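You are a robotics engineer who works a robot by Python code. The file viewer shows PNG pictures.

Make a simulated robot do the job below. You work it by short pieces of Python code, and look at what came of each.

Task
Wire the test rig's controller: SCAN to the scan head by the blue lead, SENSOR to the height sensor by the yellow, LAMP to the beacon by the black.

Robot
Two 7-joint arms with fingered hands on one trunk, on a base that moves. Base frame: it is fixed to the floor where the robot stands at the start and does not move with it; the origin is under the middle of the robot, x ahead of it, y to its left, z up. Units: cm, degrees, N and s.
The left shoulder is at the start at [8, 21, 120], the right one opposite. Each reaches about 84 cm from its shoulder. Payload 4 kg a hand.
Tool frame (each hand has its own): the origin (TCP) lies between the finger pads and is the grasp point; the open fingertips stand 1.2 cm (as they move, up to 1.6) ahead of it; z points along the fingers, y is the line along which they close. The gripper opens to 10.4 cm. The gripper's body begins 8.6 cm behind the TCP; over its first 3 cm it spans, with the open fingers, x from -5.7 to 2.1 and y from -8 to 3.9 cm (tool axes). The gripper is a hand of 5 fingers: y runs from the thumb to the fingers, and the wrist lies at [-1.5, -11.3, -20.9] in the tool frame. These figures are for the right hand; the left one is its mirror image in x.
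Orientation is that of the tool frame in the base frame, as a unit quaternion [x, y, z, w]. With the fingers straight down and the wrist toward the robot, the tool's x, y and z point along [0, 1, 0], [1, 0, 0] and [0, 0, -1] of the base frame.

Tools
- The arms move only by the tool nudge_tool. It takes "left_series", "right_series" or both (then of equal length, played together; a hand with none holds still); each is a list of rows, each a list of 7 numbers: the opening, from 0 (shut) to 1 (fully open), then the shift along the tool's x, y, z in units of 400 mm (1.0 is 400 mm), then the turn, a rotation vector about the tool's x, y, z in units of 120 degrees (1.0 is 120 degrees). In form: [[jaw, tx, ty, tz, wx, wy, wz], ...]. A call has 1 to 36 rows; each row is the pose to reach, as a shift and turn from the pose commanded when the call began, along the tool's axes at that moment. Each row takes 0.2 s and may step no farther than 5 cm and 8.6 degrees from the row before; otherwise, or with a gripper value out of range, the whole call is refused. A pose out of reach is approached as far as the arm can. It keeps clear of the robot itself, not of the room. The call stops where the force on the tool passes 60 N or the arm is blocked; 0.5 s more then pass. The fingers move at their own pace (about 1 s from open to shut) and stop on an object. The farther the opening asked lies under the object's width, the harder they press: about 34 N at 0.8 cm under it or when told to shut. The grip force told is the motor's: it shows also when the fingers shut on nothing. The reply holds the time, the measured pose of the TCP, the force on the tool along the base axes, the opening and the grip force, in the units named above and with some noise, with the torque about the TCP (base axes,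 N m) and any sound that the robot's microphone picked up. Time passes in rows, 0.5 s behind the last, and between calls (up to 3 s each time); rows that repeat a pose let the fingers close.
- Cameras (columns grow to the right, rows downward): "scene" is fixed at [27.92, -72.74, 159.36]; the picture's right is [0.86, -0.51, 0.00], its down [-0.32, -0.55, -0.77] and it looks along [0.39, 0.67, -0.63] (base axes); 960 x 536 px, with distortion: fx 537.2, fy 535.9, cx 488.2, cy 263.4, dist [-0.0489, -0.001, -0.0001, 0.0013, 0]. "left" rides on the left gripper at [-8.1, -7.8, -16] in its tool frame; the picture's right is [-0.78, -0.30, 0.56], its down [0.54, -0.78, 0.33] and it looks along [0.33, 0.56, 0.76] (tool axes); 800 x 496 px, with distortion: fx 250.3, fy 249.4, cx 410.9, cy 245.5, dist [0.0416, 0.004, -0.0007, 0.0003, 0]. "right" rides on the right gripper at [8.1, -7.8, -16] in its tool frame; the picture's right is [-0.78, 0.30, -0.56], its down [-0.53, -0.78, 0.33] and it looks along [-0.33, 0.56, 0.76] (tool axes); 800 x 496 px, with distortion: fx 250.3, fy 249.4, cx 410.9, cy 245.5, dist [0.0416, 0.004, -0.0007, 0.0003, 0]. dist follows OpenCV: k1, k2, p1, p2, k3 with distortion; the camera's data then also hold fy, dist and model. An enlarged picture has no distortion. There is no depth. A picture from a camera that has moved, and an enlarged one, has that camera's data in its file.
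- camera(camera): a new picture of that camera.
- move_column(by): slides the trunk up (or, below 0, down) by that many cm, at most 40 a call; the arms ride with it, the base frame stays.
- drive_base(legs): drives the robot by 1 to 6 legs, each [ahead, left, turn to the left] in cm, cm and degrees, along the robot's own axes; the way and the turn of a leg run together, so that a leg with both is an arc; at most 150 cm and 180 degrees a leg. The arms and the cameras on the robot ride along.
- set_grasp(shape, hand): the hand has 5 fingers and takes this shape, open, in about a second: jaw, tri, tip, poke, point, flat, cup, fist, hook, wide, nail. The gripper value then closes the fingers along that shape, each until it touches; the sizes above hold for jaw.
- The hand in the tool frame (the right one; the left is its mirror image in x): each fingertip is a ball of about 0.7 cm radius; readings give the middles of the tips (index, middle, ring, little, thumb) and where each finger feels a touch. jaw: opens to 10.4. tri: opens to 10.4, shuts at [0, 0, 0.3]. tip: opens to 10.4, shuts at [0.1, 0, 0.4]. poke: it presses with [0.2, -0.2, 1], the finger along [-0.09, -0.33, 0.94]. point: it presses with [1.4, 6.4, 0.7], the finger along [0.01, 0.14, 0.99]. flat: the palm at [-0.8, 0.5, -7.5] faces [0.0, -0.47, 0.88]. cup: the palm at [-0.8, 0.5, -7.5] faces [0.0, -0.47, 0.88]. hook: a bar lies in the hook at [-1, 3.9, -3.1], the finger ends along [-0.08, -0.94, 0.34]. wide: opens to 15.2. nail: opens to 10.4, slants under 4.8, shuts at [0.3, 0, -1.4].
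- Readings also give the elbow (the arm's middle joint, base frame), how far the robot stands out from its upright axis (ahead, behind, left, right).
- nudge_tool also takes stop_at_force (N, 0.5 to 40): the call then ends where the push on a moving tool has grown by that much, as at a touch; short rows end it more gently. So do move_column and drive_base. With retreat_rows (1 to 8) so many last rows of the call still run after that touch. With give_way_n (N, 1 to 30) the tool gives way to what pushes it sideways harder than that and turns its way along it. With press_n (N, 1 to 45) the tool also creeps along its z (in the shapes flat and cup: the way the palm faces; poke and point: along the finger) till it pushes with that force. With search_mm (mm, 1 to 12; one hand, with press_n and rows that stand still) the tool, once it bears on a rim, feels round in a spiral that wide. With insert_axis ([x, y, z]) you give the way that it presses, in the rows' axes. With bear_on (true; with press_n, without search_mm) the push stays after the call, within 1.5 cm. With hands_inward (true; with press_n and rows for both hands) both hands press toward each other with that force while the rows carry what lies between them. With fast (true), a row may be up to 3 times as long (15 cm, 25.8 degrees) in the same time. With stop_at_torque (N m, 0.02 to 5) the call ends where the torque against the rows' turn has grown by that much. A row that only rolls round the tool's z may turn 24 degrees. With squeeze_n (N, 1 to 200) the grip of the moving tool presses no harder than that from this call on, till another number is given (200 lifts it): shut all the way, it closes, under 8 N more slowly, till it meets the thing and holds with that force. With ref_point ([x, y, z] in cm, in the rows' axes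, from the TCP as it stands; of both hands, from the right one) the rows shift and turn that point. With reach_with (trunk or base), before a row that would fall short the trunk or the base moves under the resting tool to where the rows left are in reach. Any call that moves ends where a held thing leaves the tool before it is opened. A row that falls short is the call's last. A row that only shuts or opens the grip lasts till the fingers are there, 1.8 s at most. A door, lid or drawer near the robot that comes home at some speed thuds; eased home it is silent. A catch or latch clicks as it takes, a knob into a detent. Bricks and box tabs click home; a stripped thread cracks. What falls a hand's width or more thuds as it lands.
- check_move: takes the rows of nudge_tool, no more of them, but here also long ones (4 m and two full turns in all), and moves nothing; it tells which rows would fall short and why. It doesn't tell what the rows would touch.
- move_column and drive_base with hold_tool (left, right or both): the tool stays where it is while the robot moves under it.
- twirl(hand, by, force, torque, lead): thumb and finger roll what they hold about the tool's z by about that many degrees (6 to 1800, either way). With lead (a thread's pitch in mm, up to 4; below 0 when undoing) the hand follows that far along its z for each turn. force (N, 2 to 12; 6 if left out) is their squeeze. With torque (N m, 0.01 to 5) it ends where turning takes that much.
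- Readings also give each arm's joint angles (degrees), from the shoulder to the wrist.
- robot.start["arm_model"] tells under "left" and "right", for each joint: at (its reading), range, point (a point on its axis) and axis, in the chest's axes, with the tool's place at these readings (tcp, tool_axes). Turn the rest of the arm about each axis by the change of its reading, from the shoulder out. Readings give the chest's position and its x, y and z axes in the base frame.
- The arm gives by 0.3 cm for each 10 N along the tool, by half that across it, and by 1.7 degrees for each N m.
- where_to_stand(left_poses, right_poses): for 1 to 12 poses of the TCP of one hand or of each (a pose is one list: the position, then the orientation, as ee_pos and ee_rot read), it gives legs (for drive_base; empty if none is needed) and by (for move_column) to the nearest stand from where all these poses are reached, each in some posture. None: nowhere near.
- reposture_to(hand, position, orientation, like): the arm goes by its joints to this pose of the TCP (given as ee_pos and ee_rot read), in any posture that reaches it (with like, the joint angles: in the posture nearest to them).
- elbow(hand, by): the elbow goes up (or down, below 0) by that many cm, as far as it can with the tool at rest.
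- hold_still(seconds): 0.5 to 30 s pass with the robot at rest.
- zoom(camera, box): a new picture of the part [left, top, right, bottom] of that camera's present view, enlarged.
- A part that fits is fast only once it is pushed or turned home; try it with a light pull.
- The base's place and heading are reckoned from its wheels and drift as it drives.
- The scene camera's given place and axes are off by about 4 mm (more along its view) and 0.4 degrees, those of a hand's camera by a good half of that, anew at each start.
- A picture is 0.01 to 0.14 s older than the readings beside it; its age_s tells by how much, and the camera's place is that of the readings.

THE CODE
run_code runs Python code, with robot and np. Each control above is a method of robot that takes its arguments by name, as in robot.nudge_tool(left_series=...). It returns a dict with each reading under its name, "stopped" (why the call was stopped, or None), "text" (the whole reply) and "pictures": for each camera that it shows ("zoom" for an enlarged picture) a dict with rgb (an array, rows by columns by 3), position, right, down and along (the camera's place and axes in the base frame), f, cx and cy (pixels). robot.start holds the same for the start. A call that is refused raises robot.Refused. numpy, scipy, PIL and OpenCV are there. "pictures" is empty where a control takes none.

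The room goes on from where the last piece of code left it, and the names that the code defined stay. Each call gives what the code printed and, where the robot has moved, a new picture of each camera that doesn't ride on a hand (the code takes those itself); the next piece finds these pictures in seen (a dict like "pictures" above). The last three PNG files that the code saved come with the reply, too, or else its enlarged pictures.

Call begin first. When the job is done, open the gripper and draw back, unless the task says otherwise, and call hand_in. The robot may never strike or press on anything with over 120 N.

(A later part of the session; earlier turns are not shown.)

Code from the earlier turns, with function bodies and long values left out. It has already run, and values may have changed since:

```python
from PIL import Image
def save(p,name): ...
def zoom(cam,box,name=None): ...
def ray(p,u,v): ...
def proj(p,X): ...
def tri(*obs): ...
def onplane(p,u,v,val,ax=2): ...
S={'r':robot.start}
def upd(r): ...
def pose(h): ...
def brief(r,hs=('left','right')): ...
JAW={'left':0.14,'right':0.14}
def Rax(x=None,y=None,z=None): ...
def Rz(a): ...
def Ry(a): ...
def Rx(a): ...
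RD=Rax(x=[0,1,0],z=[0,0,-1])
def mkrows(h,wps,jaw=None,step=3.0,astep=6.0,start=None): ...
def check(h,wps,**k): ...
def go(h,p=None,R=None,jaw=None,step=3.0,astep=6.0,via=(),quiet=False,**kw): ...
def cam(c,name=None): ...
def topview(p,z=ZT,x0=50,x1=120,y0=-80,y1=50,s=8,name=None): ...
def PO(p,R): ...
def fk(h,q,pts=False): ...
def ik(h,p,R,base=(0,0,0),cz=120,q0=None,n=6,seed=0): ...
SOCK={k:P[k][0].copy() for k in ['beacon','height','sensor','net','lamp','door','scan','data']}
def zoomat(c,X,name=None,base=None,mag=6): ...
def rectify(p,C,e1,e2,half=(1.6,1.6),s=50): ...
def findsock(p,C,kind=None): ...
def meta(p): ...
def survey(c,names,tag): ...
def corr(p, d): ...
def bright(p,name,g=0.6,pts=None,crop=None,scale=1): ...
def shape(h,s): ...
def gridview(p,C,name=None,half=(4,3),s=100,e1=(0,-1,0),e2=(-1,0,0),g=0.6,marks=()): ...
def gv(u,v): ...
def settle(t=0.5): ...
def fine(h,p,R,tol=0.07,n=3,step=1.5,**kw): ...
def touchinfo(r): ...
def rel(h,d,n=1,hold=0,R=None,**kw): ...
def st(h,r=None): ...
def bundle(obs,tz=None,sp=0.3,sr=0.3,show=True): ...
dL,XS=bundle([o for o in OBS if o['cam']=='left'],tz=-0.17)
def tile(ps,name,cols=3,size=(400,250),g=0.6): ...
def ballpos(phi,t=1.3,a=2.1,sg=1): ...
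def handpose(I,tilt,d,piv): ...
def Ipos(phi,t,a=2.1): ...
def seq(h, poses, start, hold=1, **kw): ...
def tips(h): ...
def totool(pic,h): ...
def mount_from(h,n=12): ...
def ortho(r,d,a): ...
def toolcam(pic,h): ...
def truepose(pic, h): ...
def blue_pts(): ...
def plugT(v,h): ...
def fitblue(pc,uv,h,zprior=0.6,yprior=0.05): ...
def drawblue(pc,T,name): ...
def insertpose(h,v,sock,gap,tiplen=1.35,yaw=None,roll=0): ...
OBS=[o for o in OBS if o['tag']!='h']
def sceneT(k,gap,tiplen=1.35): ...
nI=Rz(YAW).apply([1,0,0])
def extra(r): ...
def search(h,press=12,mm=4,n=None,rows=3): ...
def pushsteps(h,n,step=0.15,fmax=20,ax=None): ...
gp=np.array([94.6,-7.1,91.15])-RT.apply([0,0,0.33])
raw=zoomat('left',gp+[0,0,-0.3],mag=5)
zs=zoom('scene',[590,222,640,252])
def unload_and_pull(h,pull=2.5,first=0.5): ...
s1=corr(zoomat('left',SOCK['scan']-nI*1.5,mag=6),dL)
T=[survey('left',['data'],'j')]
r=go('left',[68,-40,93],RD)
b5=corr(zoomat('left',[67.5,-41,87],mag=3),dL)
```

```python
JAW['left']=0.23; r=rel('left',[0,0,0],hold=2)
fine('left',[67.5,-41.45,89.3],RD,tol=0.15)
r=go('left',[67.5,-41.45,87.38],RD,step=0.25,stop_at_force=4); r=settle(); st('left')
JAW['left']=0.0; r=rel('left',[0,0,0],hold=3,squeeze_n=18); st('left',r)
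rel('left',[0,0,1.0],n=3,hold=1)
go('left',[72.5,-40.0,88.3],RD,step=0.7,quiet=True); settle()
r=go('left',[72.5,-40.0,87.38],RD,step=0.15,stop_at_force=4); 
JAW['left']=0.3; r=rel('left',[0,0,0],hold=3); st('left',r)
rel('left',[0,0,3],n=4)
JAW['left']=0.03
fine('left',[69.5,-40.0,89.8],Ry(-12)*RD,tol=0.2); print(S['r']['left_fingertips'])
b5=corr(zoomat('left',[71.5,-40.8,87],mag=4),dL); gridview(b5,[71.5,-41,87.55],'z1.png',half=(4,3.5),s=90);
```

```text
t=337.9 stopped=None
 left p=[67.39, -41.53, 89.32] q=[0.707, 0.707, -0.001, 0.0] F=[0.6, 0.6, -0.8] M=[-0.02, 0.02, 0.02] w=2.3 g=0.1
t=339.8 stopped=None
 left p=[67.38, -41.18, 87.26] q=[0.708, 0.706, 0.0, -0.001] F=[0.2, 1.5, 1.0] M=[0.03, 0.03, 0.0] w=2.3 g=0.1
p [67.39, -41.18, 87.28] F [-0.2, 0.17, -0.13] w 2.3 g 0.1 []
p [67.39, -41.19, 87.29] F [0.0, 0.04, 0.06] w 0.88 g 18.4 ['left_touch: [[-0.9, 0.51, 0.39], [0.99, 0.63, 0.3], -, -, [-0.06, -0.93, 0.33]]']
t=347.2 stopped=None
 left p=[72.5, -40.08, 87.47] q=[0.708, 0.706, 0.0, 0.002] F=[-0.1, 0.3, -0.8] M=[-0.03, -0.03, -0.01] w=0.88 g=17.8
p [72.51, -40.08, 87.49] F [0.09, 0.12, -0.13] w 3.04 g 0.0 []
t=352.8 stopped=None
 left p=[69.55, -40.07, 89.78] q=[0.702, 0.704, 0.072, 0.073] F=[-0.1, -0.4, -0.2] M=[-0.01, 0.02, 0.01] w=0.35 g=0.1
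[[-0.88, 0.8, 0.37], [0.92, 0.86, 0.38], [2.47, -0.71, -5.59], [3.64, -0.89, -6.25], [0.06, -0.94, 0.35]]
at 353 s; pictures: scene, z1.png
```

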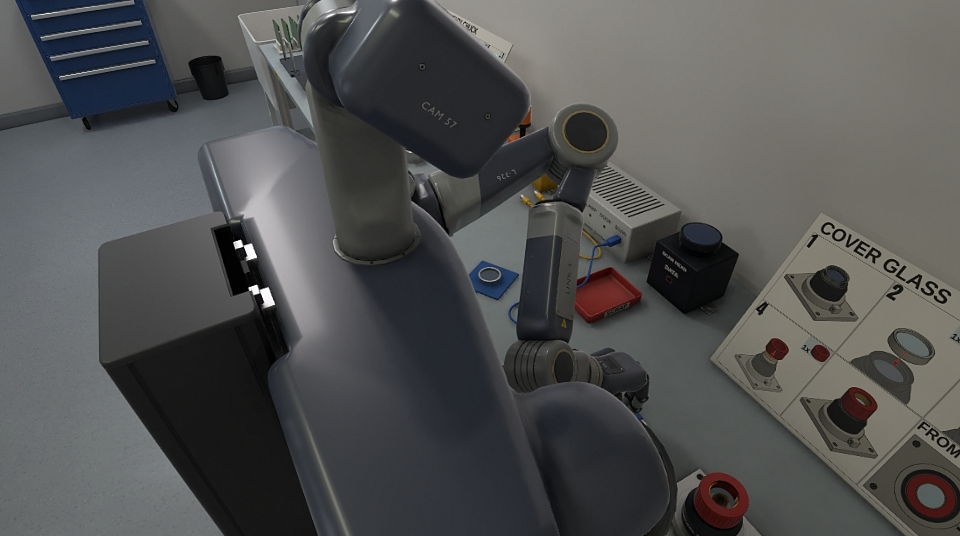

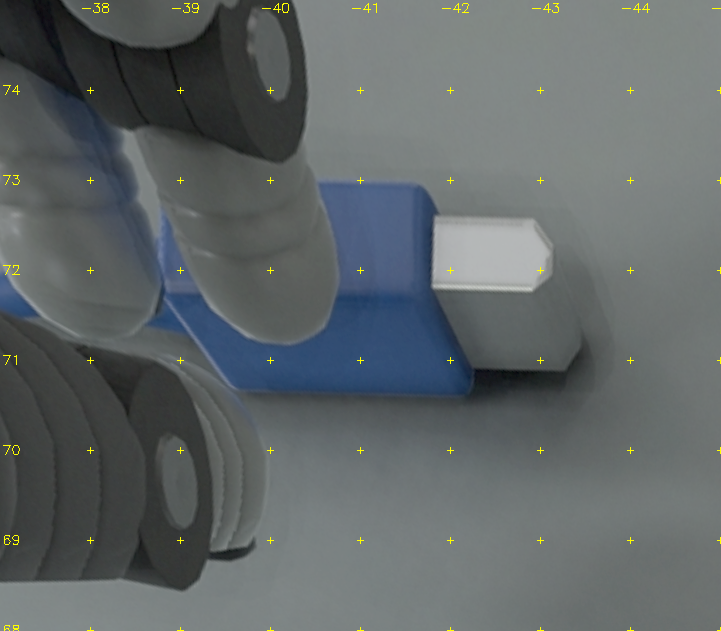

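```python
piv=[72.98,-40.2,86.0]
cur=handpose((-2.55,1.45),18,1.756,piv)
fine('left',cur[0],cur[1],tol=0.1,step=0.6); st('left')
ps=[]
for phi,t,tilt,d in [(0,1.4,18,1.756),(12,1.35,20,1.756),(25,1.3,22,1.756),(40,1.25,22,2.15),(55,1.25,22,2.15),(70,1.25,22,2.55)]:
    nx=handpose(Ipos(phi,t),tilt,d,piv); r=seq('left',[nx],cur[:2],hold=1); cur=nx; st('left',r)
    ps.append(zoomat('left',[72.5,-41,87],mag=6))
tile(ps,'t.png')
b5=corr(zoomat('left',[73.2,-40.8,87],mag=6),dL); gridview(b5,[73.2,-41,86.05],'z1.png',half=(3.5,3),s=100)
print(tips('left')[[0,1,4]])
```

```text
t=356.8 stopped=None
 left p=[69.56, -40.15, 87.7] q=[0.699, 0.697, 0.115, 0.113] F=[0.2, 0.3, 0.4] M=[0.02, 0.01, -0.02] w=0.48 g=0.1
p [69.56, -40.15, 87.7] F [-0.39, -0.01, 0.52] w 0.48 g 0.1 []
p [69.99, -40.25, 87.61] F [1.0, -0.2, 0.2] w 0.48 g 0.1 []
p [70.23, -40.16, 88.09] F [-0.2, -1.0, 0.4] w 0.48 g 0.1 []
p [70.81, -40.35, 88.3] F [0.2, 0.1, -0.3] w 0.48 g 0.0 []
p [71.2, -40.19, 88.5] F [-1.0, 0.3, 0.3] w 0.81 g 0.0 []
p [71.75, -40.16, 88.69] F [0.2, 0.5, 0.5] w 0.82 g 0.0 []
p [72.28, -40.21, 88.5] F [0.3, -0.7, -0.3] w 1.19 g 0.2 []
[[ 73.52 -41.17  88.61]
 [ 73.66 -39.31  88.67]
 [ 71.23 -40.1   87.81]]
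at 360 s; pictures: scene, t.png, z1.png
```

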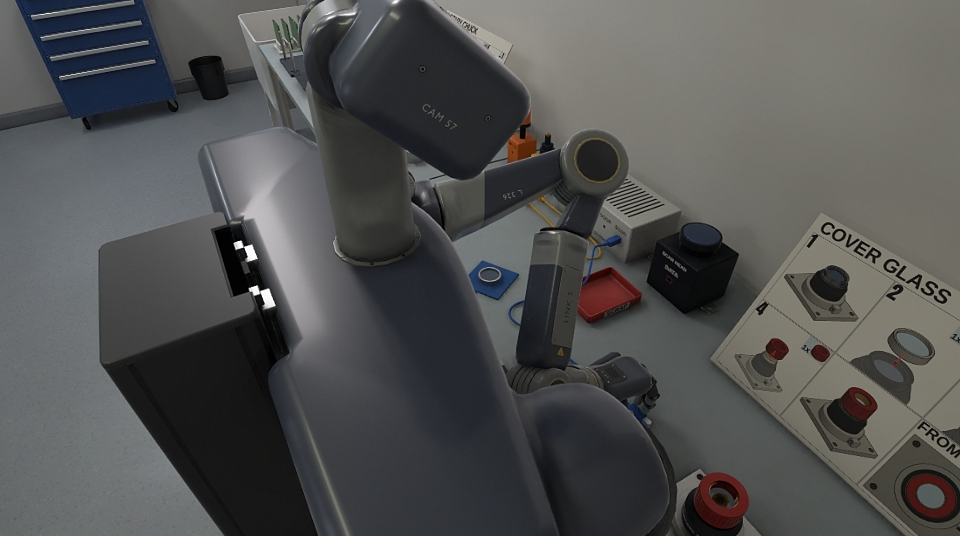

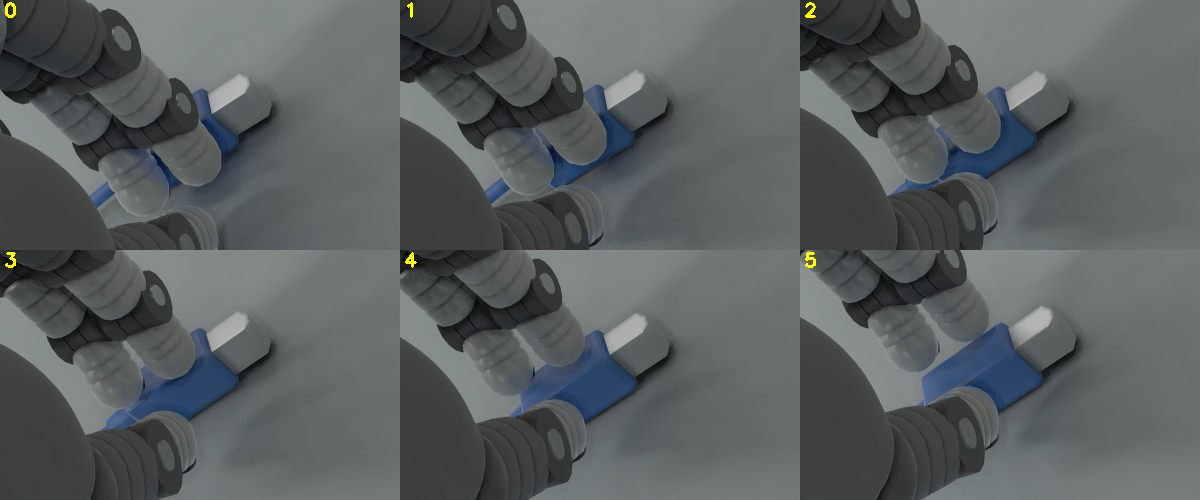

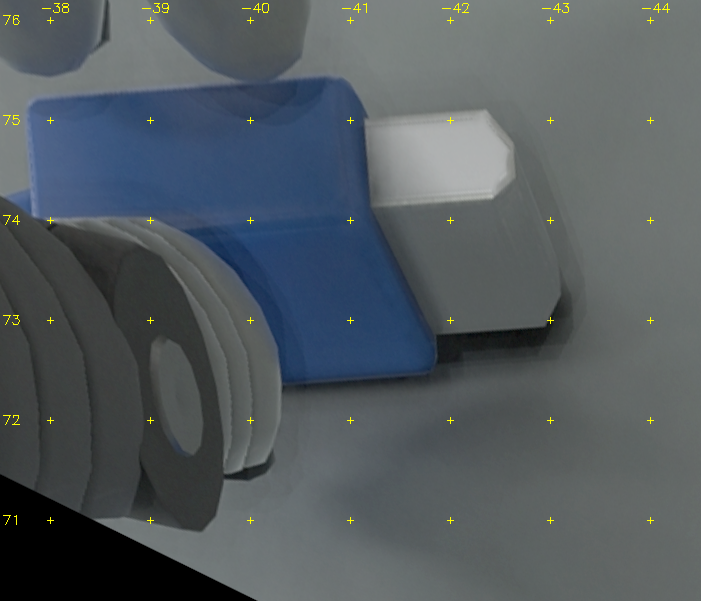

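```python
rel('left',[0,0,2],n=3)
def handposeM(I,tilt,d,piv):
    R=Ry(tilt)*RD
    tcp=np.array(piv,float)+np.array([-I[0],0,I[1]])-R.apply([0,-d/2-0.05,0.36])
    return tcp,R,float((d-1.45)/10.2)
JAW['left']=0.03
fine('left',[75.8,-40.2,89.8],Ry(12)*RD,tol=0.2); print(S['r']['left_joint angles'])
b5=corr(zoomat('left',[73.5,-40.8,87],mag=4),dL); gridview(b5,[73.5,-41,87.55],'z1.png',half=(4,3.5),s=90);
```

```text
t=364.4 stopped=None
 left p=[75.79, -40.21, 89.76] q=[0.703, 0.704, -0.075, -0.073] F=[0.3, 0.1, -0.3] M=[0.03, -0.02, 0.02] w=0.18 g=0.1
[5.9, 101.9, -114.9, 100.5, 70.6, -66.4, 102.0]
at 364 s; pictures: scene, z1.png
```

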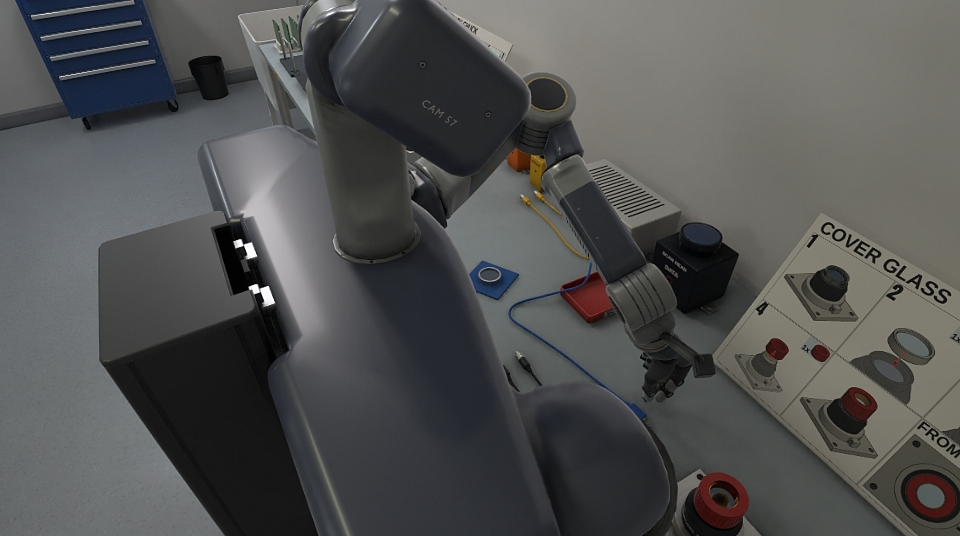

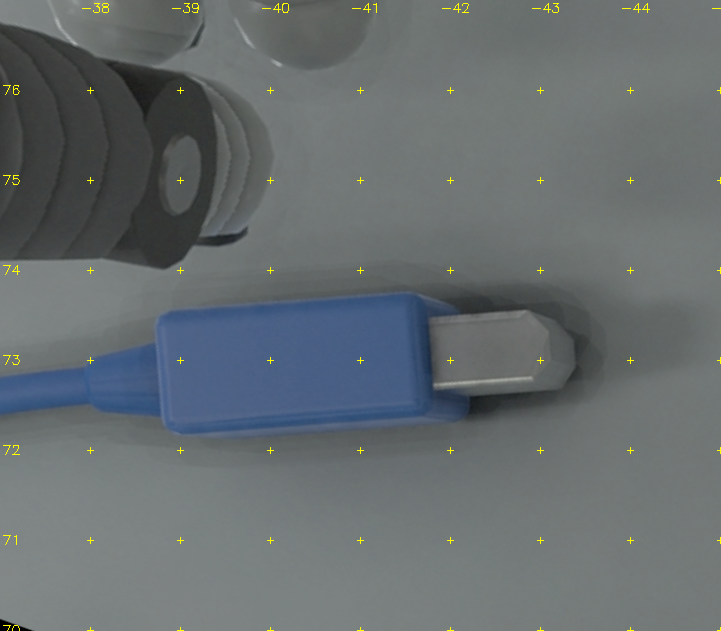

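```python
piv=[72.27,-40.2,86.0]
cur=handposeM((-2.6,1.35),14,1.756,piv)
fine('left',cur[0],cur[1],tol=0.1,step=0.6); st('left')
ps=[]
for phi,t,tilt,d in [(0,1.3,14,1.756),(12,1.2,18,1.756),(25,1.15,22,1.756),(40,1.15,22,2.15),(55,1.15,22,2.15),(70,1.15,22,2.55)]:
    nx=handposeM(Ipos(phi,t),tilt,d,piv)
    pm=pose('left')[0]; start=(cur[0]+0.6*(pm-cur[0]),cur[1])
    r=seq('left',[nx],start,hold=2); cur=nx; st('left',r); print('    err',(pose('left')[0]-cur[0]).round(2))
    ps.append(zoomat('left',[72.5,-41,87],mag=6))
tile(ps,'t.png')
b5=corr(zoomat('left',[72,-40.8,87],mag=6),dL); gridview(b5,[72,-41,87.35],'z1.png',half=(3.5,3),s=100)
print(tips('left')[[0,1,4]])
```

```text
t=367.1 stopped=None
 left p=[75.88, -40.19, 87.45] q=[0.702, 0.701, -0.089, -0.088] F=[0.0, 0.1, -0.1] M=[0.01, -0.01, -0.01] w=0.26 g=0.0
p [75.88, -40.19, 87.45] F [0.13, 0.17, 1.16] w 0.26 g 0.0 ['left_touch: [[-0.53, 0.99, 1.27], -, -, -, -]']
p [75.4, -40.15, 87.38] F [0.74, 0.29, 1.46] w 0.31 g 0.0 ['left_touch: [[-0.54, 0.92, 1.22], -, -, -, -]']
    err [ 0.04  0.05 -0.04]
p [74.92, -40.22, 87.48] F [0.44, -0.12, 0.02] w 0.31 g 0.1 []
    err [-0.15 -0.02 -0.19]
p [74.82, -40.15, 88.04] F [0.03, 0.23, -0.06] w 0.31 g 0.1 []
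    err [0.14 0.05 0.12]
p [74.4, -40.18, 88.17] F [0.09, 0.25, -0.23] w 0.68 g 0.1 []
    err [0.08 0.02 0.03]
p [73.81, -40.27, 88.34] F [0.2, -0.4, -0.05] w 0.69 g 0.1 []
    err [ 0.1  -0.07  0.05]
p [73.21, -40.02, 88.07] F [-0.23, -0.47, 0.1] w 1.07 g 0.0 []
    err [-0.06  0.18 -0.13]
[[ 74.16 -40.91  87.2 ]
 [ 74.25 -39.12  87.18]
 [ 71.76 -39.92  88.28]]
at 371 s; pictures: scene, t.png, z1.png
```

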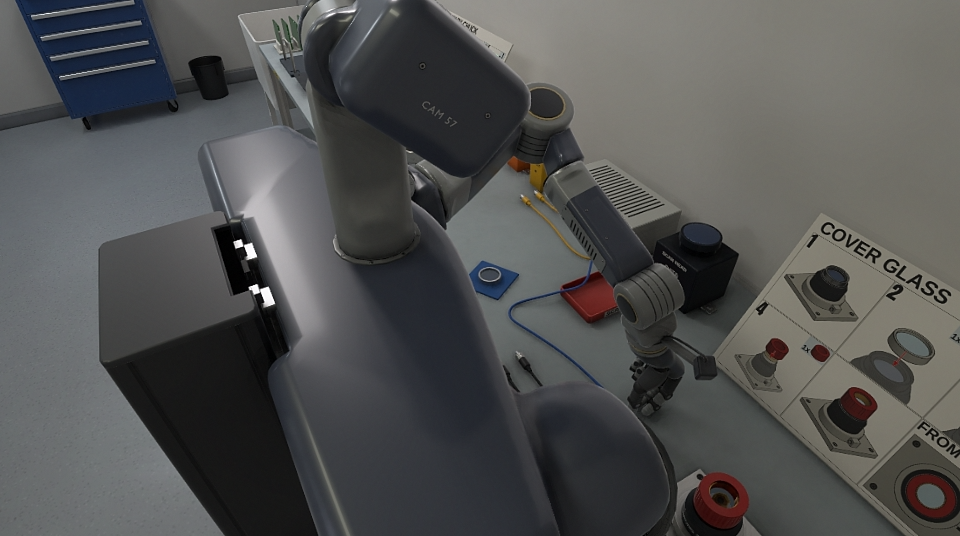

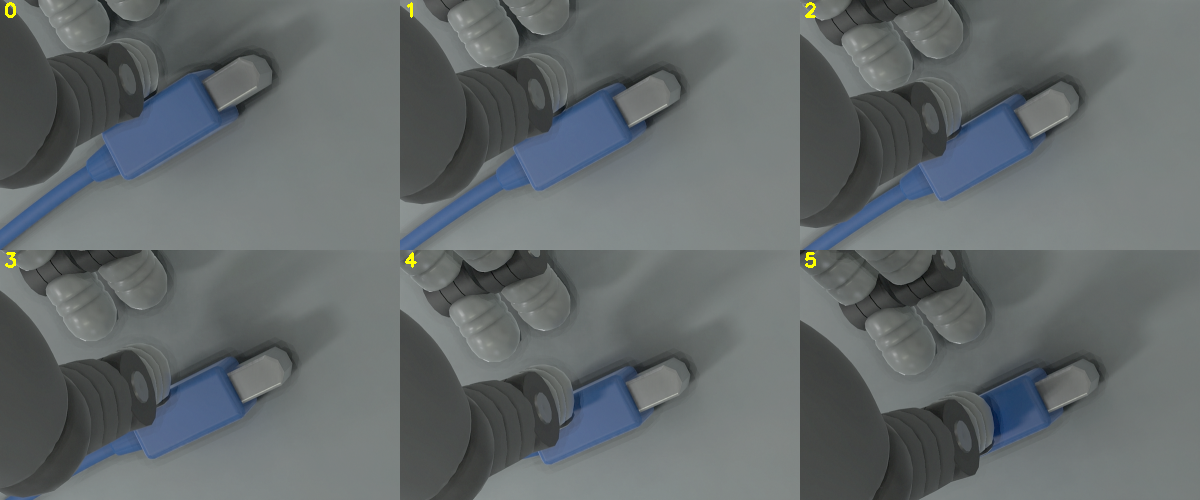

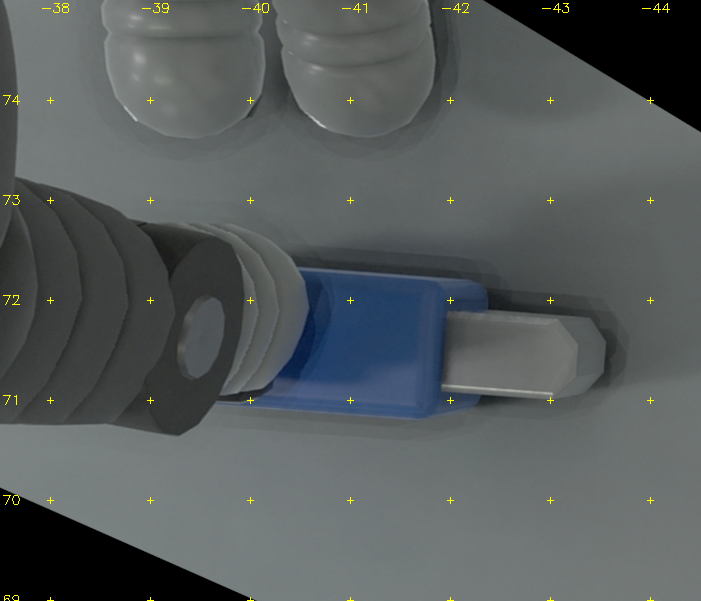

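```python
rel('left',[0,0,2],n=3)
piv=[72.3,-40.3,86.0]
cur=handpose((-2.9,1.0),-3,8.0,piv)
go('left',cur[0]+[0,0,2.5],cur[1],jaw=cur[2],step=1.5,quiet=True); settle(); print(S['r']['left_fingertips'])
fine('left',cur[0],cur[1],tol=0.1,step=0.5,stop_at_force=4); st('left'); print(tips('left')[[0,1,4]])
def stepto(nx,gain=0.6,hold=2):
    global cur
    pm=pose('left')[0]; start=(cur[0]+gain*(pm-cur[0]),cur[1])
    r=seq('left',[nx],start,hold=hold); cur=nx; st('left',r); print('    err',(pose('left')[0]-cur[0]).round(2)); return r
ps=[]
piv=[72.6,-40.3,86.0]
for phi,t in [(0,1.0),(10,1.0),(20,1.0)]:
    stepto(handpose(Ipos(phi,t),-3,8.0,piv)); ps.append(zoomat('left',[72.5,-41,87],mag=7))
tile(ps,'t.png'); print(tips('left')[[0,1,4]])
```

```text
[[-0.89, 3.97, 0.43], [0.95, 3.97, 0.34], [2.52, -0.7, -5.45], [3.64, -0.89, -6.25], [-0.04, -4.16, 0.26]]
  >> ["stopped in row 6 (left hand): the force on the tool changed by as much as was asked; the commanded pose now lies on the row's line, as far along as the tool got"]
STOPPED stopped in row 6 (left hand): the force on the tool changed by as much as was asked; the commanded pose now lies on the row's line, as far along as the tool got
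t=376.5 stopped=stopped in row 6 (left hand): the force on the tool changed by as much as was asked; the commanded pose now lies on the row's line, as far along as the tool got
 left p=[65.61, -40.22, 87.78] q=[0.709, 0.705, -0.017, -0.018] F=[-0.4, -0.4, 1.2] M=[0.01, -0.02, 0.03] w=6.52 g=0.2
p [65.61, -40.22, 87.78] F [-0.39, 0.03, -0.13] w 6.52 g 0.2 ['left_touch: [-, [0.75, 5.41, -0.09], -, -, -]', "stopped in row 6 (left hand): the force on the tool changed by as much as was asked; the commanded pose now lies on the row's line, as far along as the tool got"]
[[ 69.55 -41.13  87.15]
 [ 69.56 -39.29  87.25]
 [ 61.44 -40.24  87.73]]
p [66.57, -40.25, 87.61] F [-0.85, 0.27, 2.55] w 6.62 g 0.0 ['left_touch: [-, [0.88, 5.48, -0.17], -, -, -]']
    err [-0.01  0.05 -0.02]
p [66.66, -40.38, 87.94] F [-0.06, -0.03, -0.28] w 6.65 g 0.1 []
    err [-0.12 -0.08 -0.04]
p [67.02, -40.26, 88.3] F [0.06, 0.05, -0.04] w 6.65 g 0.1 []
    err [-0.03  0.04  0.02]
[[ 70.96 -41.17  87.67]
 [ 71.18 -39.43  87.73]
 [ 62.85 -40.28  88.25]]
at 379 s; pictures: scene, t.png
```

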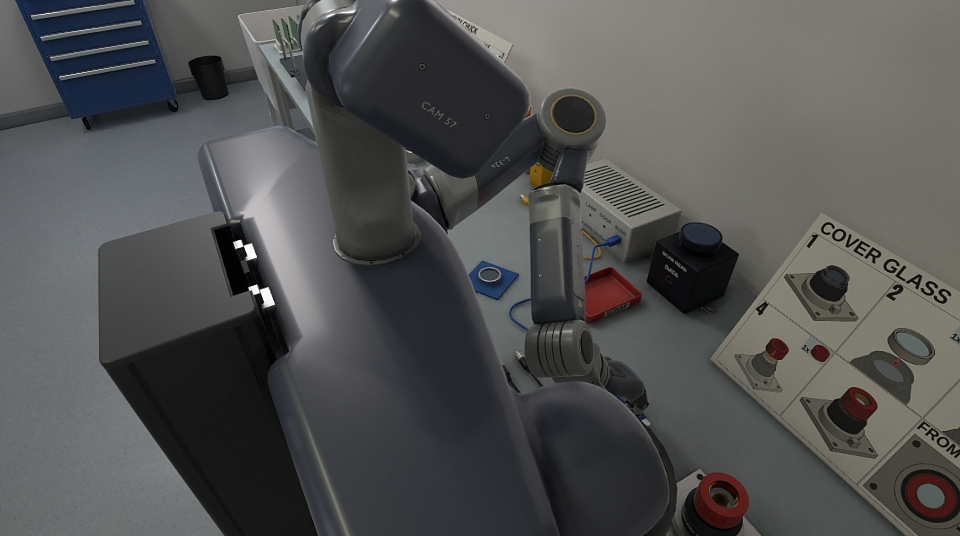

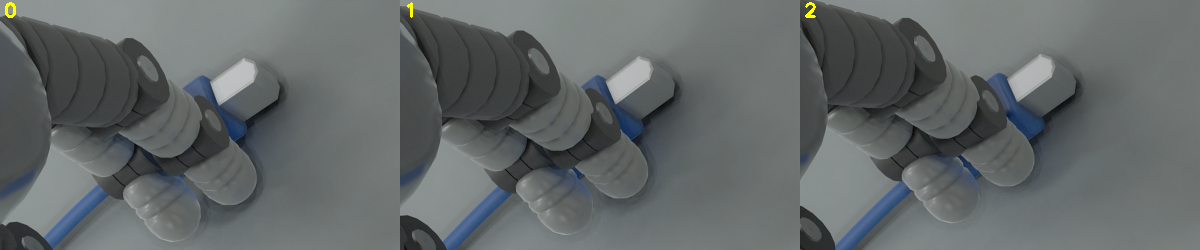

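```python
rel('left',[0,0,6],n=4)
go('left',[70,-40.3,95],RD,quiet=True)
shape('left','tip')
ims=[]
for j in (0.9,0.6,0.3,0.05):
    JAW['left']=j; r=rel('left',[0,0,0],hold=5); print(r['left_fingertips'][0],r['left_fingertips'][4])
    p,R=pose('left'); raw=zoomat('left',p+R.apply([0,1.5,-1]),mag=2.5); pc=toolcam(raw,'left')
    ims.append(gridview(pc,[-0.75,3,-2],None,half=(5,4),s=50,e1=(0,1,0),e2=(0,0,1)))
Image.fromarray(np.vstack([np.hstack(ims[:2]),np.hstack(ims[2:])])).save('t.png')
```

```text
[[-0.19, 5.69, 0.28], [0.88, -0.43, -4.24], [2.52, -0.7, -5.45], [3.64, -0.89, -6.25], [0.01, -5.87, 0.23]] 9.72
[0.02, 4.87, 0.49] [0.08, -5.52, 0.24]
[0.0, 3.81, 0.38] [-0.03, -3.86, 0.35]
[-0.05, 2.18, 0.4] [0.01, -2.32, 0.38]
[-0.08, 0.91, 0.43] [-0.07, -1.09, 0.32]
at 390 s; pictures: scene, t.png
```

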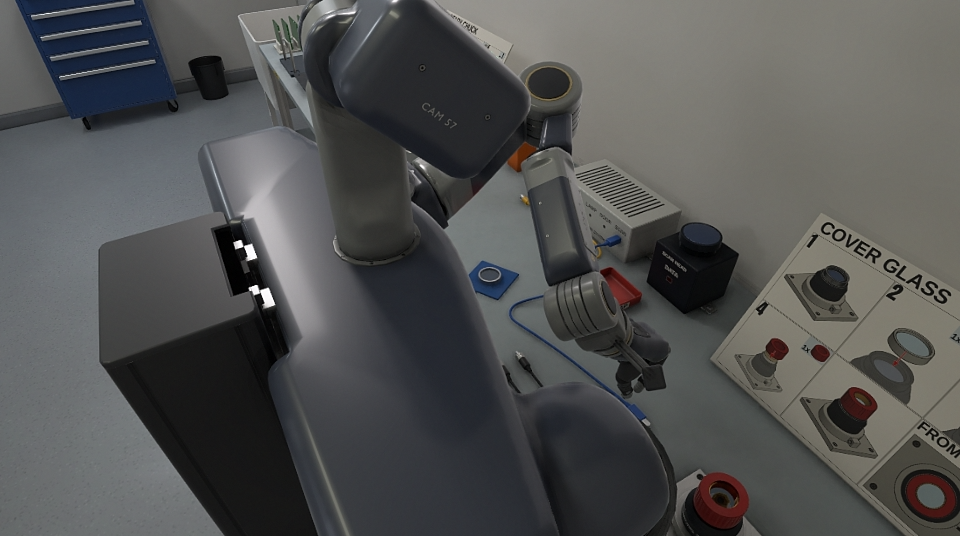

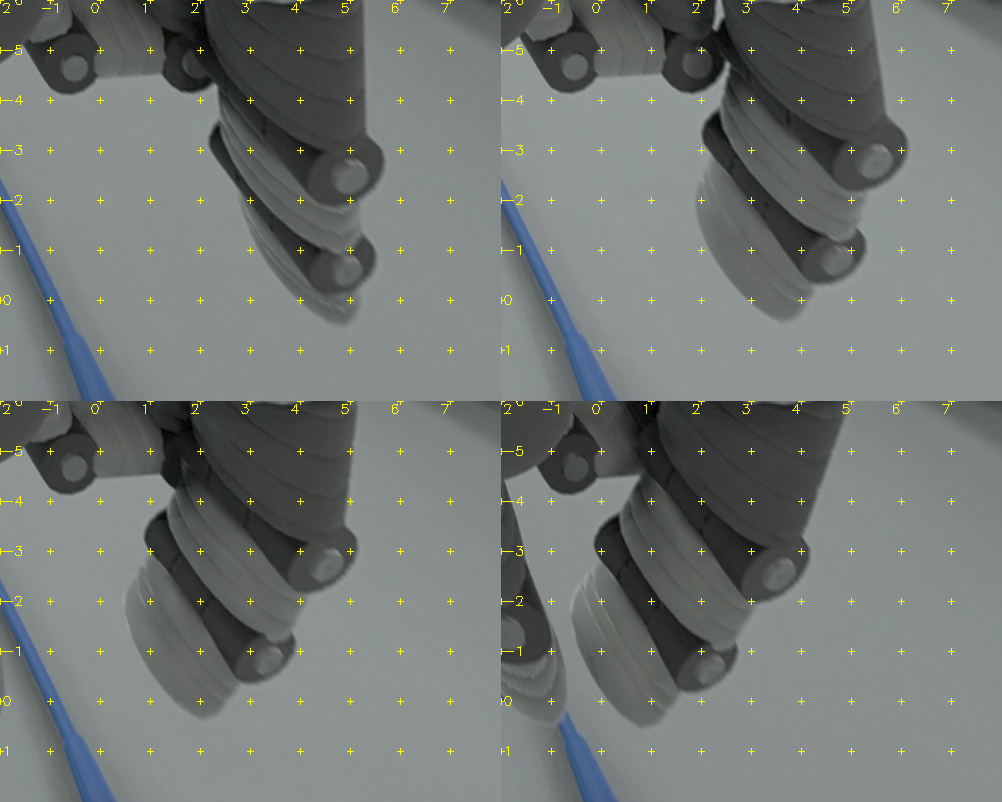

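```python
JAW['left']=0.95; r=rel('left',[0,0,0],hold=5); print(r['left_fingertips'][0],r['left_fingertips'][4])
RW=Ry(2)*RD
fine('left',[65,-40.3,90.2],RW,tol=0.2); print(S['r']['left_fingertips'][0],S['r']['left_joint angles'])
b5=corr(zoomat('left',[72,-40.8,87],mag=5),dL); gridview(b5,[72,-41,87.55],'z1.png',half=(4,3),s=90);
```

```text
[-0.01, 5.65, 0.34] [0.01, -5.69, 0.17]
t=394.9 stopped=None
 left p=[64.87, -40.37, 90.21] q=[0.707, 0.707, -0.013, -0.014] F=[0.0, 0.1, -0.7] M=[-0.03, 0.0, 0.01] w=9.63 g=0.0
[-0.01, 5.65, 0.34] [-5.8, 99.3, -114.8, 120.2, 57.7, -86.4, 132.7]
at 395 s; pictures: scene, z1.png
```

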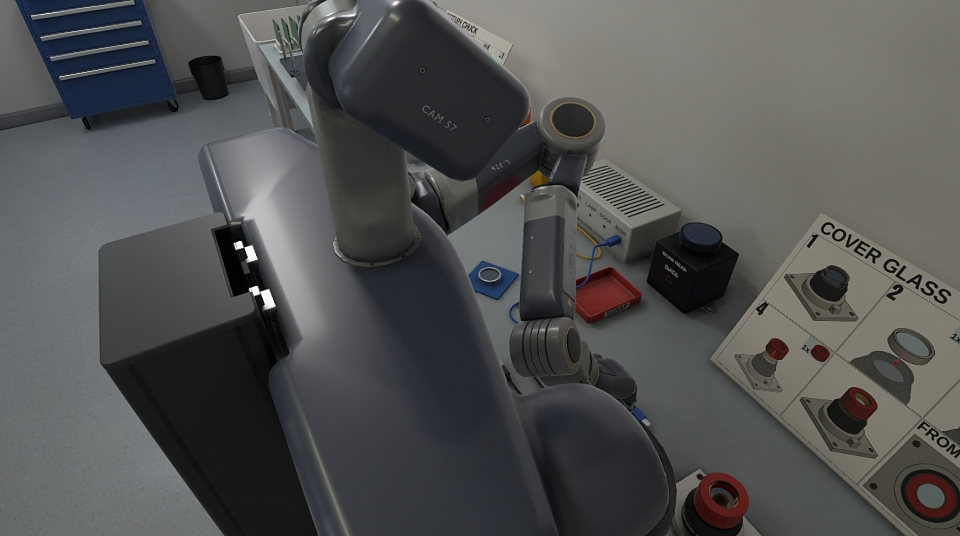

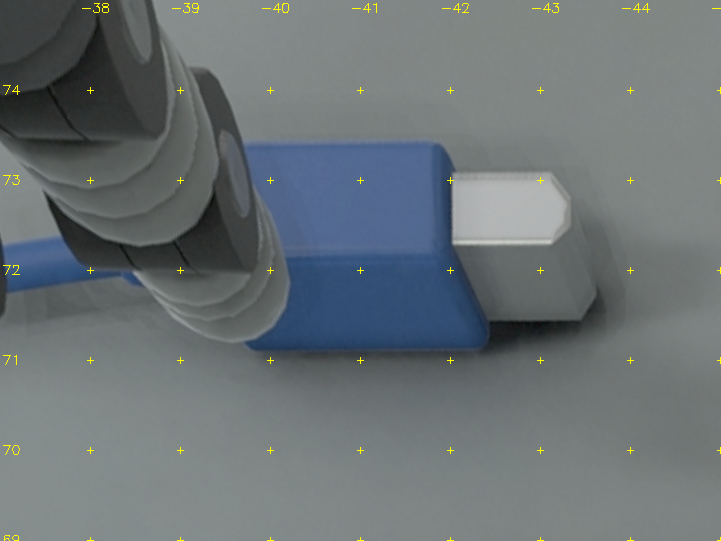

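```python
JAW['left']=0.88; r=rel('left',[0,0,0],hold=6); IB=np.array(r['left_fingertips'][0]); print(IB,r['left_fingertips'][4])
IB=np.array([0,IB[1],IB[2]])
def handposeW(I,tilt,piv,ib,j):
    R=Ry(-tilt)*RD
    return np.array(piv,float)+np.array([I[0],0,I[1]])-R.apply(ib),R,j
piv=[73.42,-40.45,86.0]
cur=handposeW((-2.7,1.15),-1,piv,IB,0.88)
fine('left',cur[0],cur[1],tol=0.1,step=0.5,stop_at_force=4); st('left'); print(tips('left')[[0,4]])
ps=[]
piv=[73.6,-40.45,86.0]
for phi,t in [(0,1.15),(10,1.15),(20,1.15)]:
    stepto(handposeW(Ipos(phi,t),-1,piv,IB,0.88)); ps.append(zoomat('left',[73.5,-41,87],mag=8))
tile(ps,'t.png'); print(tips('left')[[0,4]])
```

```text
[-0.03  4.92  0.5 ] [0.0, -5.39, 0.24]
t=401.0 stopped=None
 left p=[65.86, -40.39, 87.73] q=[0.708, 0.706, -0.005, -0.006] F=[-0.2, 0.4, 0.3] M=[-0.04, -0.02, 0.03] w=9.26 g=0.0
p [65.86, -40.39, 87.73] F [0.17, 0.07, -0.36] w 9.26 g 0.0 []
[[ 70.77 -40.43  87.15]
 [ 60.47 -40.37  87.57]]
p [66.54, -40.38, 87.7] F [-0.18, 0.06, 0.0] w 9.26 g 0.0 []
    err [-0.05  0.07 -0.04]
p [66.81, -40.52, 88.11] F [-0.19, -0.1, 0.03] w 9.26 g 0.1 []
    err [-0.01 -0.07  0.03]
p [67.08, -40.5, 88.21] F [0.1, 0.13, -0.17] w 9.26 g 0.1 []
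    err [-0.03 -0.05 -0.17]
[[ 71.96 -40.55  87.63]
 [ 61.69 -40.5   88.05]]
at 403 s; pictures: scene, t.png
```

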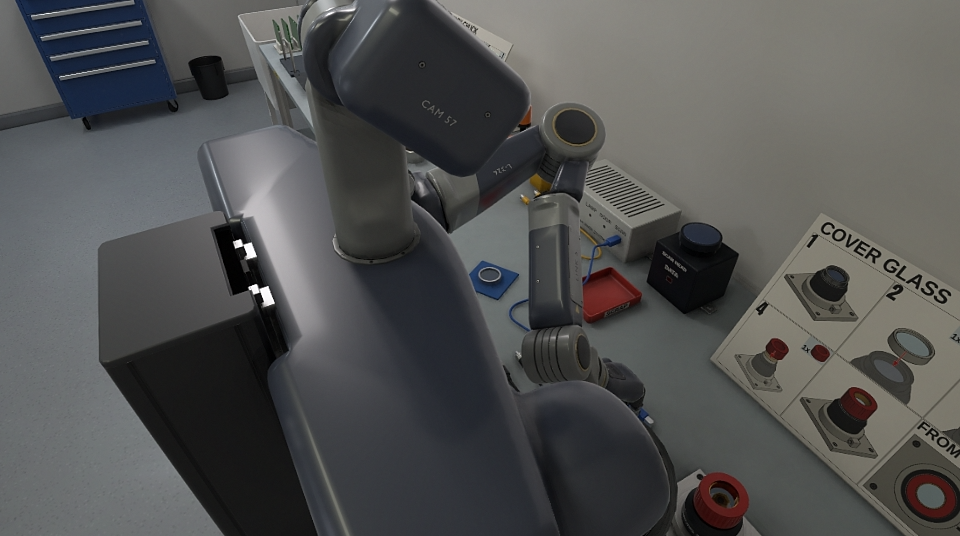

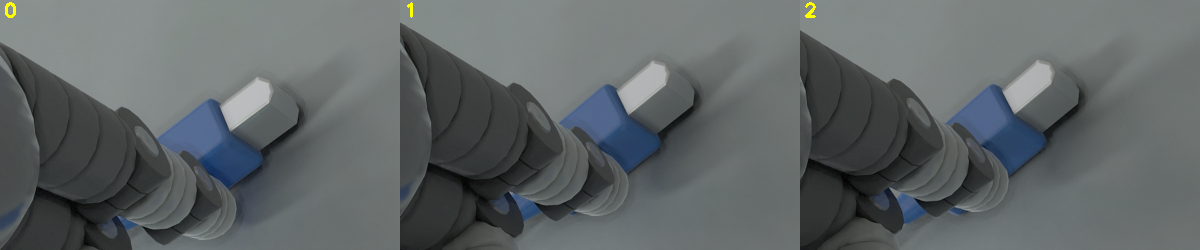

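```python
rel('left',[-0.3,0,2.0],n=3)
fine('left',[70.5,-40.4,90.2],RD,tol=0.2)
b5=corr(zoomat('left',[73.4,-40.8,87],mag=5),dL); gridview(b5,[73.4,-41,87.55],'z1.png',half=(4,3),s=90);
```

```text
t=405.8 stopped=None
 left p=[70.53, -40.28, 90.2] q=[0.705, 0.709, 0.0, -0.001] F=[0.3, -0.8, 0.0] M=[0.01, 0.01, 0.02] w=9.26 g=0.0
at 406 s; pictures: scene, z1.png
```

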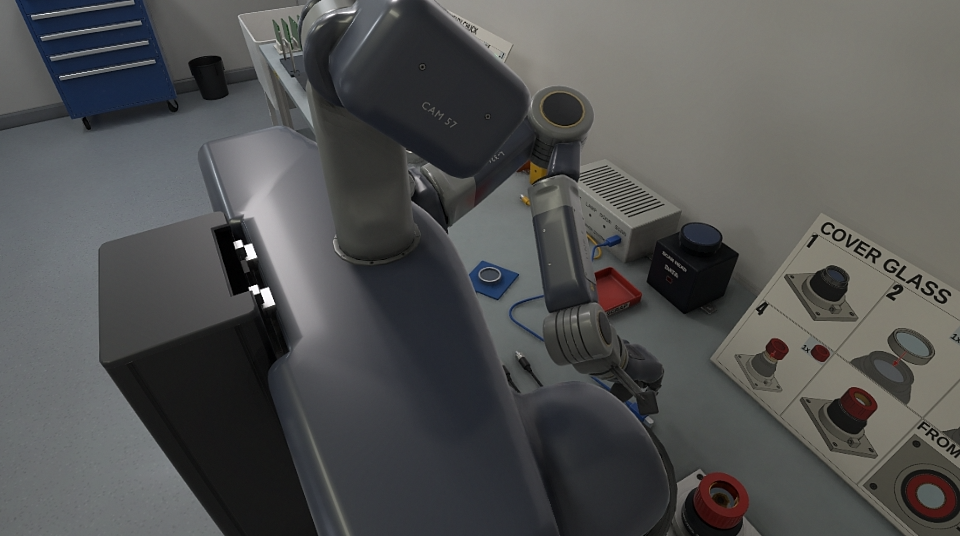

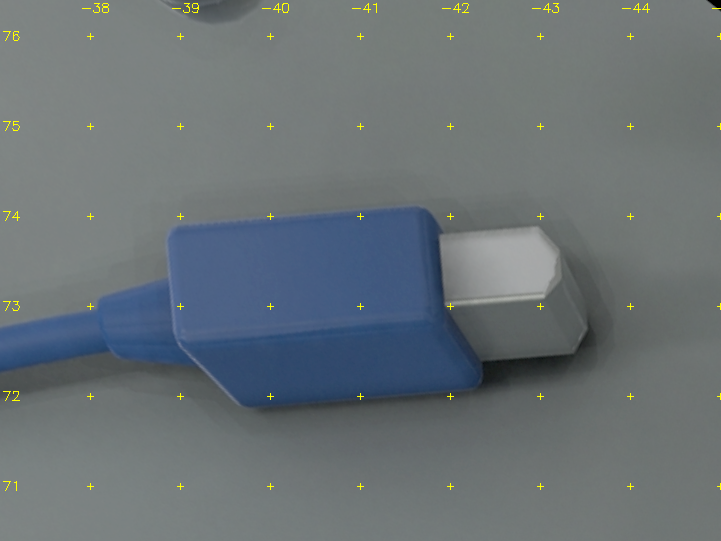

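```python
def hpM(I,tilt,piv,ib,j):
    R=Ry(-tilt)*RD
    return np.array(piv,float)+np.array([-I[0],0,I[1]])-R.apply(ib),R,j
piv=[72.6,-40.3,86.0]
cur=hpM((-2.6,1.2),0,piv,IB,0.88)
fine('left',cur[0],cur[1],tol=0.1,step=0.5,stop_at_force=4); st('left'); print(tips('left')[[0,4]])
ps=[]
piv=[72.5,-40.3,86.0]
for phi,t in [(0,1.2),(10,1.2),(20,1.2),(32,1.15),(45,1.15),(60,1.15)]:
    stepto(hpM(Ipos(phi,t),0,piv,IB,0.88)); ps.append(zoomat('left',[72.5,-41,87],mag=8))
tile(ps,'t.png'); print(tips('left')[[0,4]])
```

```text
t=410.1 stopped=None
 left p=[70.34, -40.33, 87.87] q=[0.705, 0.709, 0.0, 0.001] F=[0.5, 0.0, 0.0] M=[-0.02, 0.01, 0.01] w=9.26 g=0.0
p [70.34, -40.33, 87.87] F [0.14, -0.08, 0.4] w 9.26 g 0.0 []
[[ 75.23 -40.35  87.38]
 [ 64.95 -40.36  87.62]]
p [69.69, -40.31, 87.84] F [-0.42, 0.14, 0.1] w 9.26 g 0.0 []
    err [ 0.01 -0.01  0.14]
p [69.5, -40.2, 88.08] F [0.27, -0.18, -0.18] w 9.26 g 0.1 []
    err [0.06 0.1  0.03]
p [69.04, -40.28, 88.41] F [0.29, -0.48, -0.42] w 9.26 g 0.1 []
    err [-0.1   0.02  0.06]
p [68.74, -40.41, 88.47] F [-0.2, -0.06, -0.13] w 9.26 g 0.0 []
    err [-0.01 -0.11 -0.12]
p [68.24, -40.22, 88.74] F [-0.45, 0.08, -0.17] w 9.26 g 0.1 []
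    err [-0.01  0.08 -0.06]
p [67.76, -40.4, 88.98] F [0.08, -0.14, 0.17] w 9.26 g 0.1 []
    err [ 0.13 -0.1   0.09]
[[ 72.65 -40.42  88.5 ]
 [ 62.37 -40.43  88.72]]
at 414 s; pictures: scene, t.png
```

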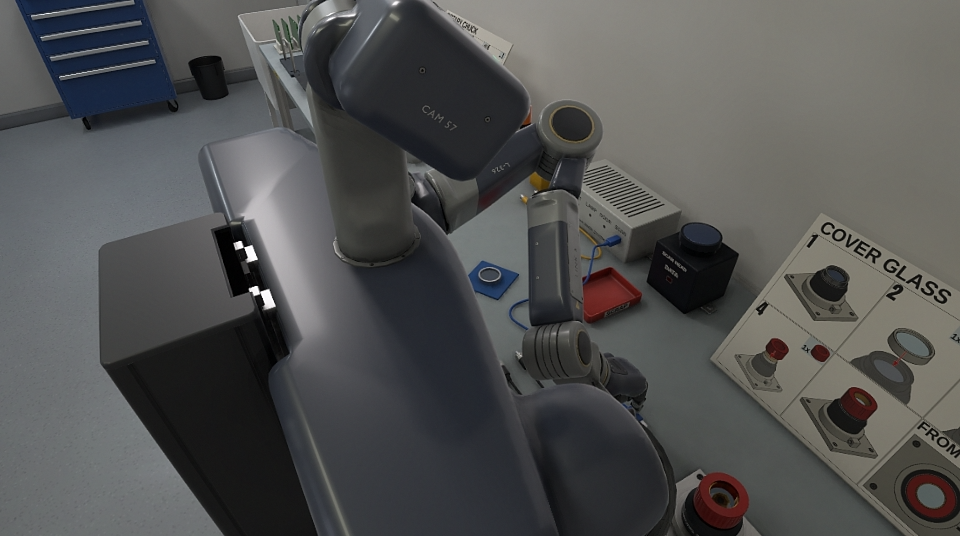

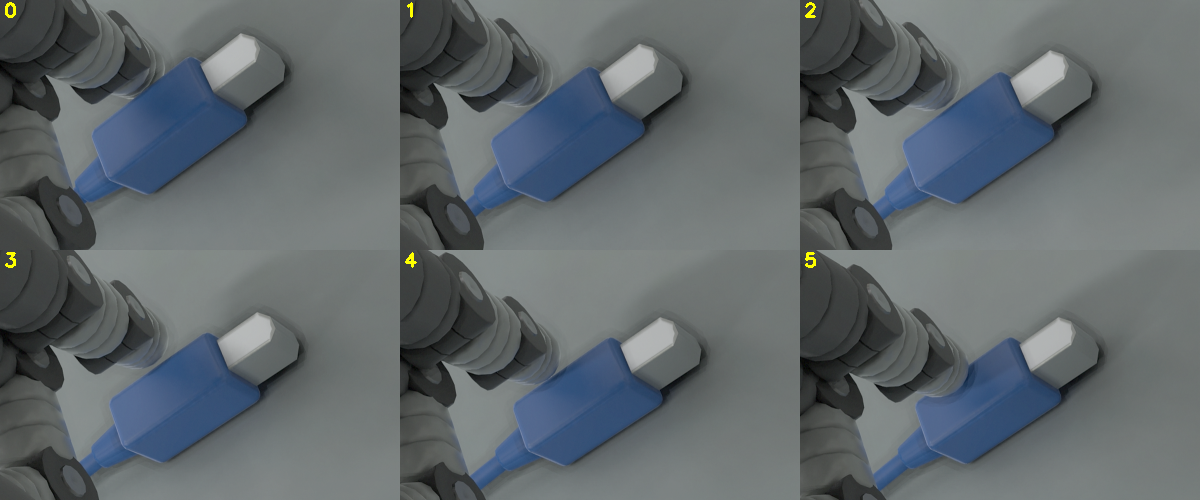

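```python
rel('left',[0,0,5],n=4)
shape('left','tri')
JAW['left']=0.25; r=rel('left',[0,0,0],hold=5)
fine('left',[72.2,-40.3,90.5],RD,tol=0.2)
b5=corr(zoomat('left',[72.2,-40.8,87],mag=5),dL); gridview(b5,[72.2,-41,87.55],'z1.png',half=(4,3),s=90);
check('left',[([76,-39.5,88],RD),([75,-39.5,88],Ry(-27)*RD)]);
```

```text
[[-0.82, 5.82, 0.29], [0.9, 5.33, 0.33], [2.49, -0.7, -5.59], [3.62, -0.8, -6.09], [0.0, -5.84, 0.2]] 10.0
t=421.1 stopped=None
 left p=[72.2, -40.22, 90.39] q=[0.708, 0.706, -0.001, 0.0] F=[0.4, 0.0, 0.6] M=[0.0, -0.02, 0.01] w=2.46 g=0.0
every row is in reach
left fingertips at the last pose, as now bent (base frame): [[77.0, -40.5, 88.5], [77.0, -38.7, 88.5], [71.8, -37.1, 92.6], [71.5, -35.9, 93.1], [73.3, -39.6, 86.7]]
at 421 s; pictures: scene, z1.png
```

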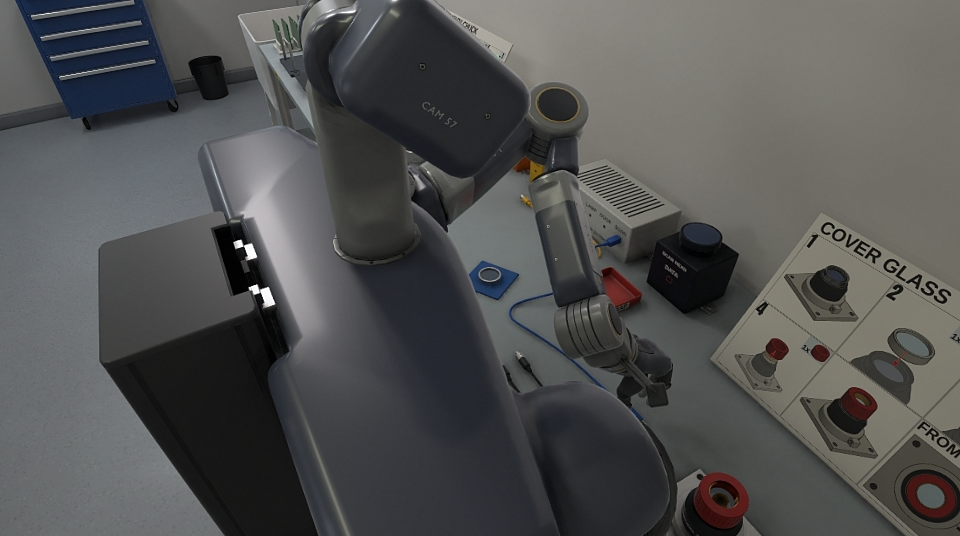

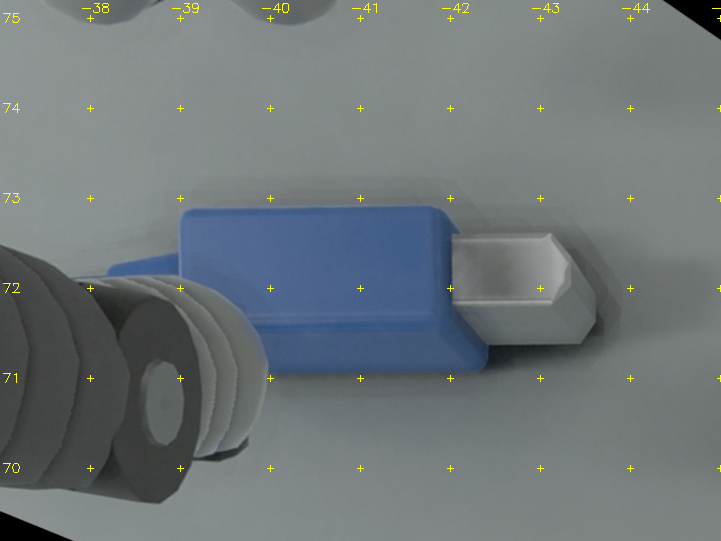

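```python
fine('left',[72.2,-40.45,87.62],RD,tol=0.1,step=0.4,stop_at_force=4)
z0=pose('left')[0][2]
JAW['left']=0.0; r=rel('left',[0,0,0],hold=4,squeeze_n=10); st('left',r); print(r['left_fingertips'])
z0=(z0+r['left_ee_pos'][2])/2; print('z0',z0)
rel('left',[0,0,0.8],n=2)
go('left',[76.2,-39.5,88.4],RD,step=0.8,quiet=True)
def pinchpose(phi,piv,lift=0.0):
    R=Ry(-phi)*RD
    return np.array(piv,float)+[0,0,lift]+Ry(-phi).apply([0.7,0,z0-86.0]),R
piv=[75.5,-39.5,86.0]
p,R=pinchpose(27,piv,0.5); fine('left',p,R,tol=0.12)
p,R=pinchpose(27,piv,0.03); r=go('left',p,R,step=0.1,stop_at_force=4); settle(); st('left'); print(p,tips('left')[[0,1,4]])
raw=zoomat('left',[75.5,-40,87],mag=6); bright(raw,'z1.png')
```

```text
t=425.4 stopped=None
 left p=[72.37, -40.47, 87.74] q=[0.708, 0.706, 0.001, 0.003] F=[0.2, -0.2, 0.0] M=[0.0, -0.02, 0.02] w=2.46 g=0.0
p [72.37, -40.46, 87.74] F [-0.12, -0.12, 0.11] w 0.77 g 10.1 ['left_touch: [[-0.74, 0.68, 0.4], [0.88, 0.55, 0.35], -, -, [-0.01, -0.85, 0.29]]']
[[-0.83, 1.02, 0.48], [0.75, 1.03, 0.43], [2.44, -0.64, -6.3], [3.58, -0.85, -6.84], [0.01, -1.45, 0.31]]
z0 87.74
t=434.0 stopped=None
 left p=[75.26, -39.36, 88.26] q=[0.686, 0.688, 0.165, 0.167] F=[-0.1, 0.3, -0.1] M=[-0.01, 0.03, -0.01] w=0.7 g=10.4
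t=435.3 stopped=None
 left p=[75.36, -39.42, 87.78] q=[0.687, 0.689, 0.164, 0.163] F=[0.7, 0.6, 1.7] M=[-0.03, 0.0, 0.0] w=0.74 g=10.2
p [75.36, -39.42, 87.78] F [0.32, 0.22, 2.11] w 0.74 g 10.2 ['left_touch: [[-0.98, 0.66, 0.48], [0.89, 0.57, 0.42], -, -, [-0.18, -0.8, 0.24]]']
[ 75.3337611 -39.5        87.8981447] [[ 76.59 -40.42  87.8 ]
 [ 76.53 -38.55  87.95]
 [ 74.36 -39.58  86.94]]
at 436 s; pictures: scene, z1.png
```

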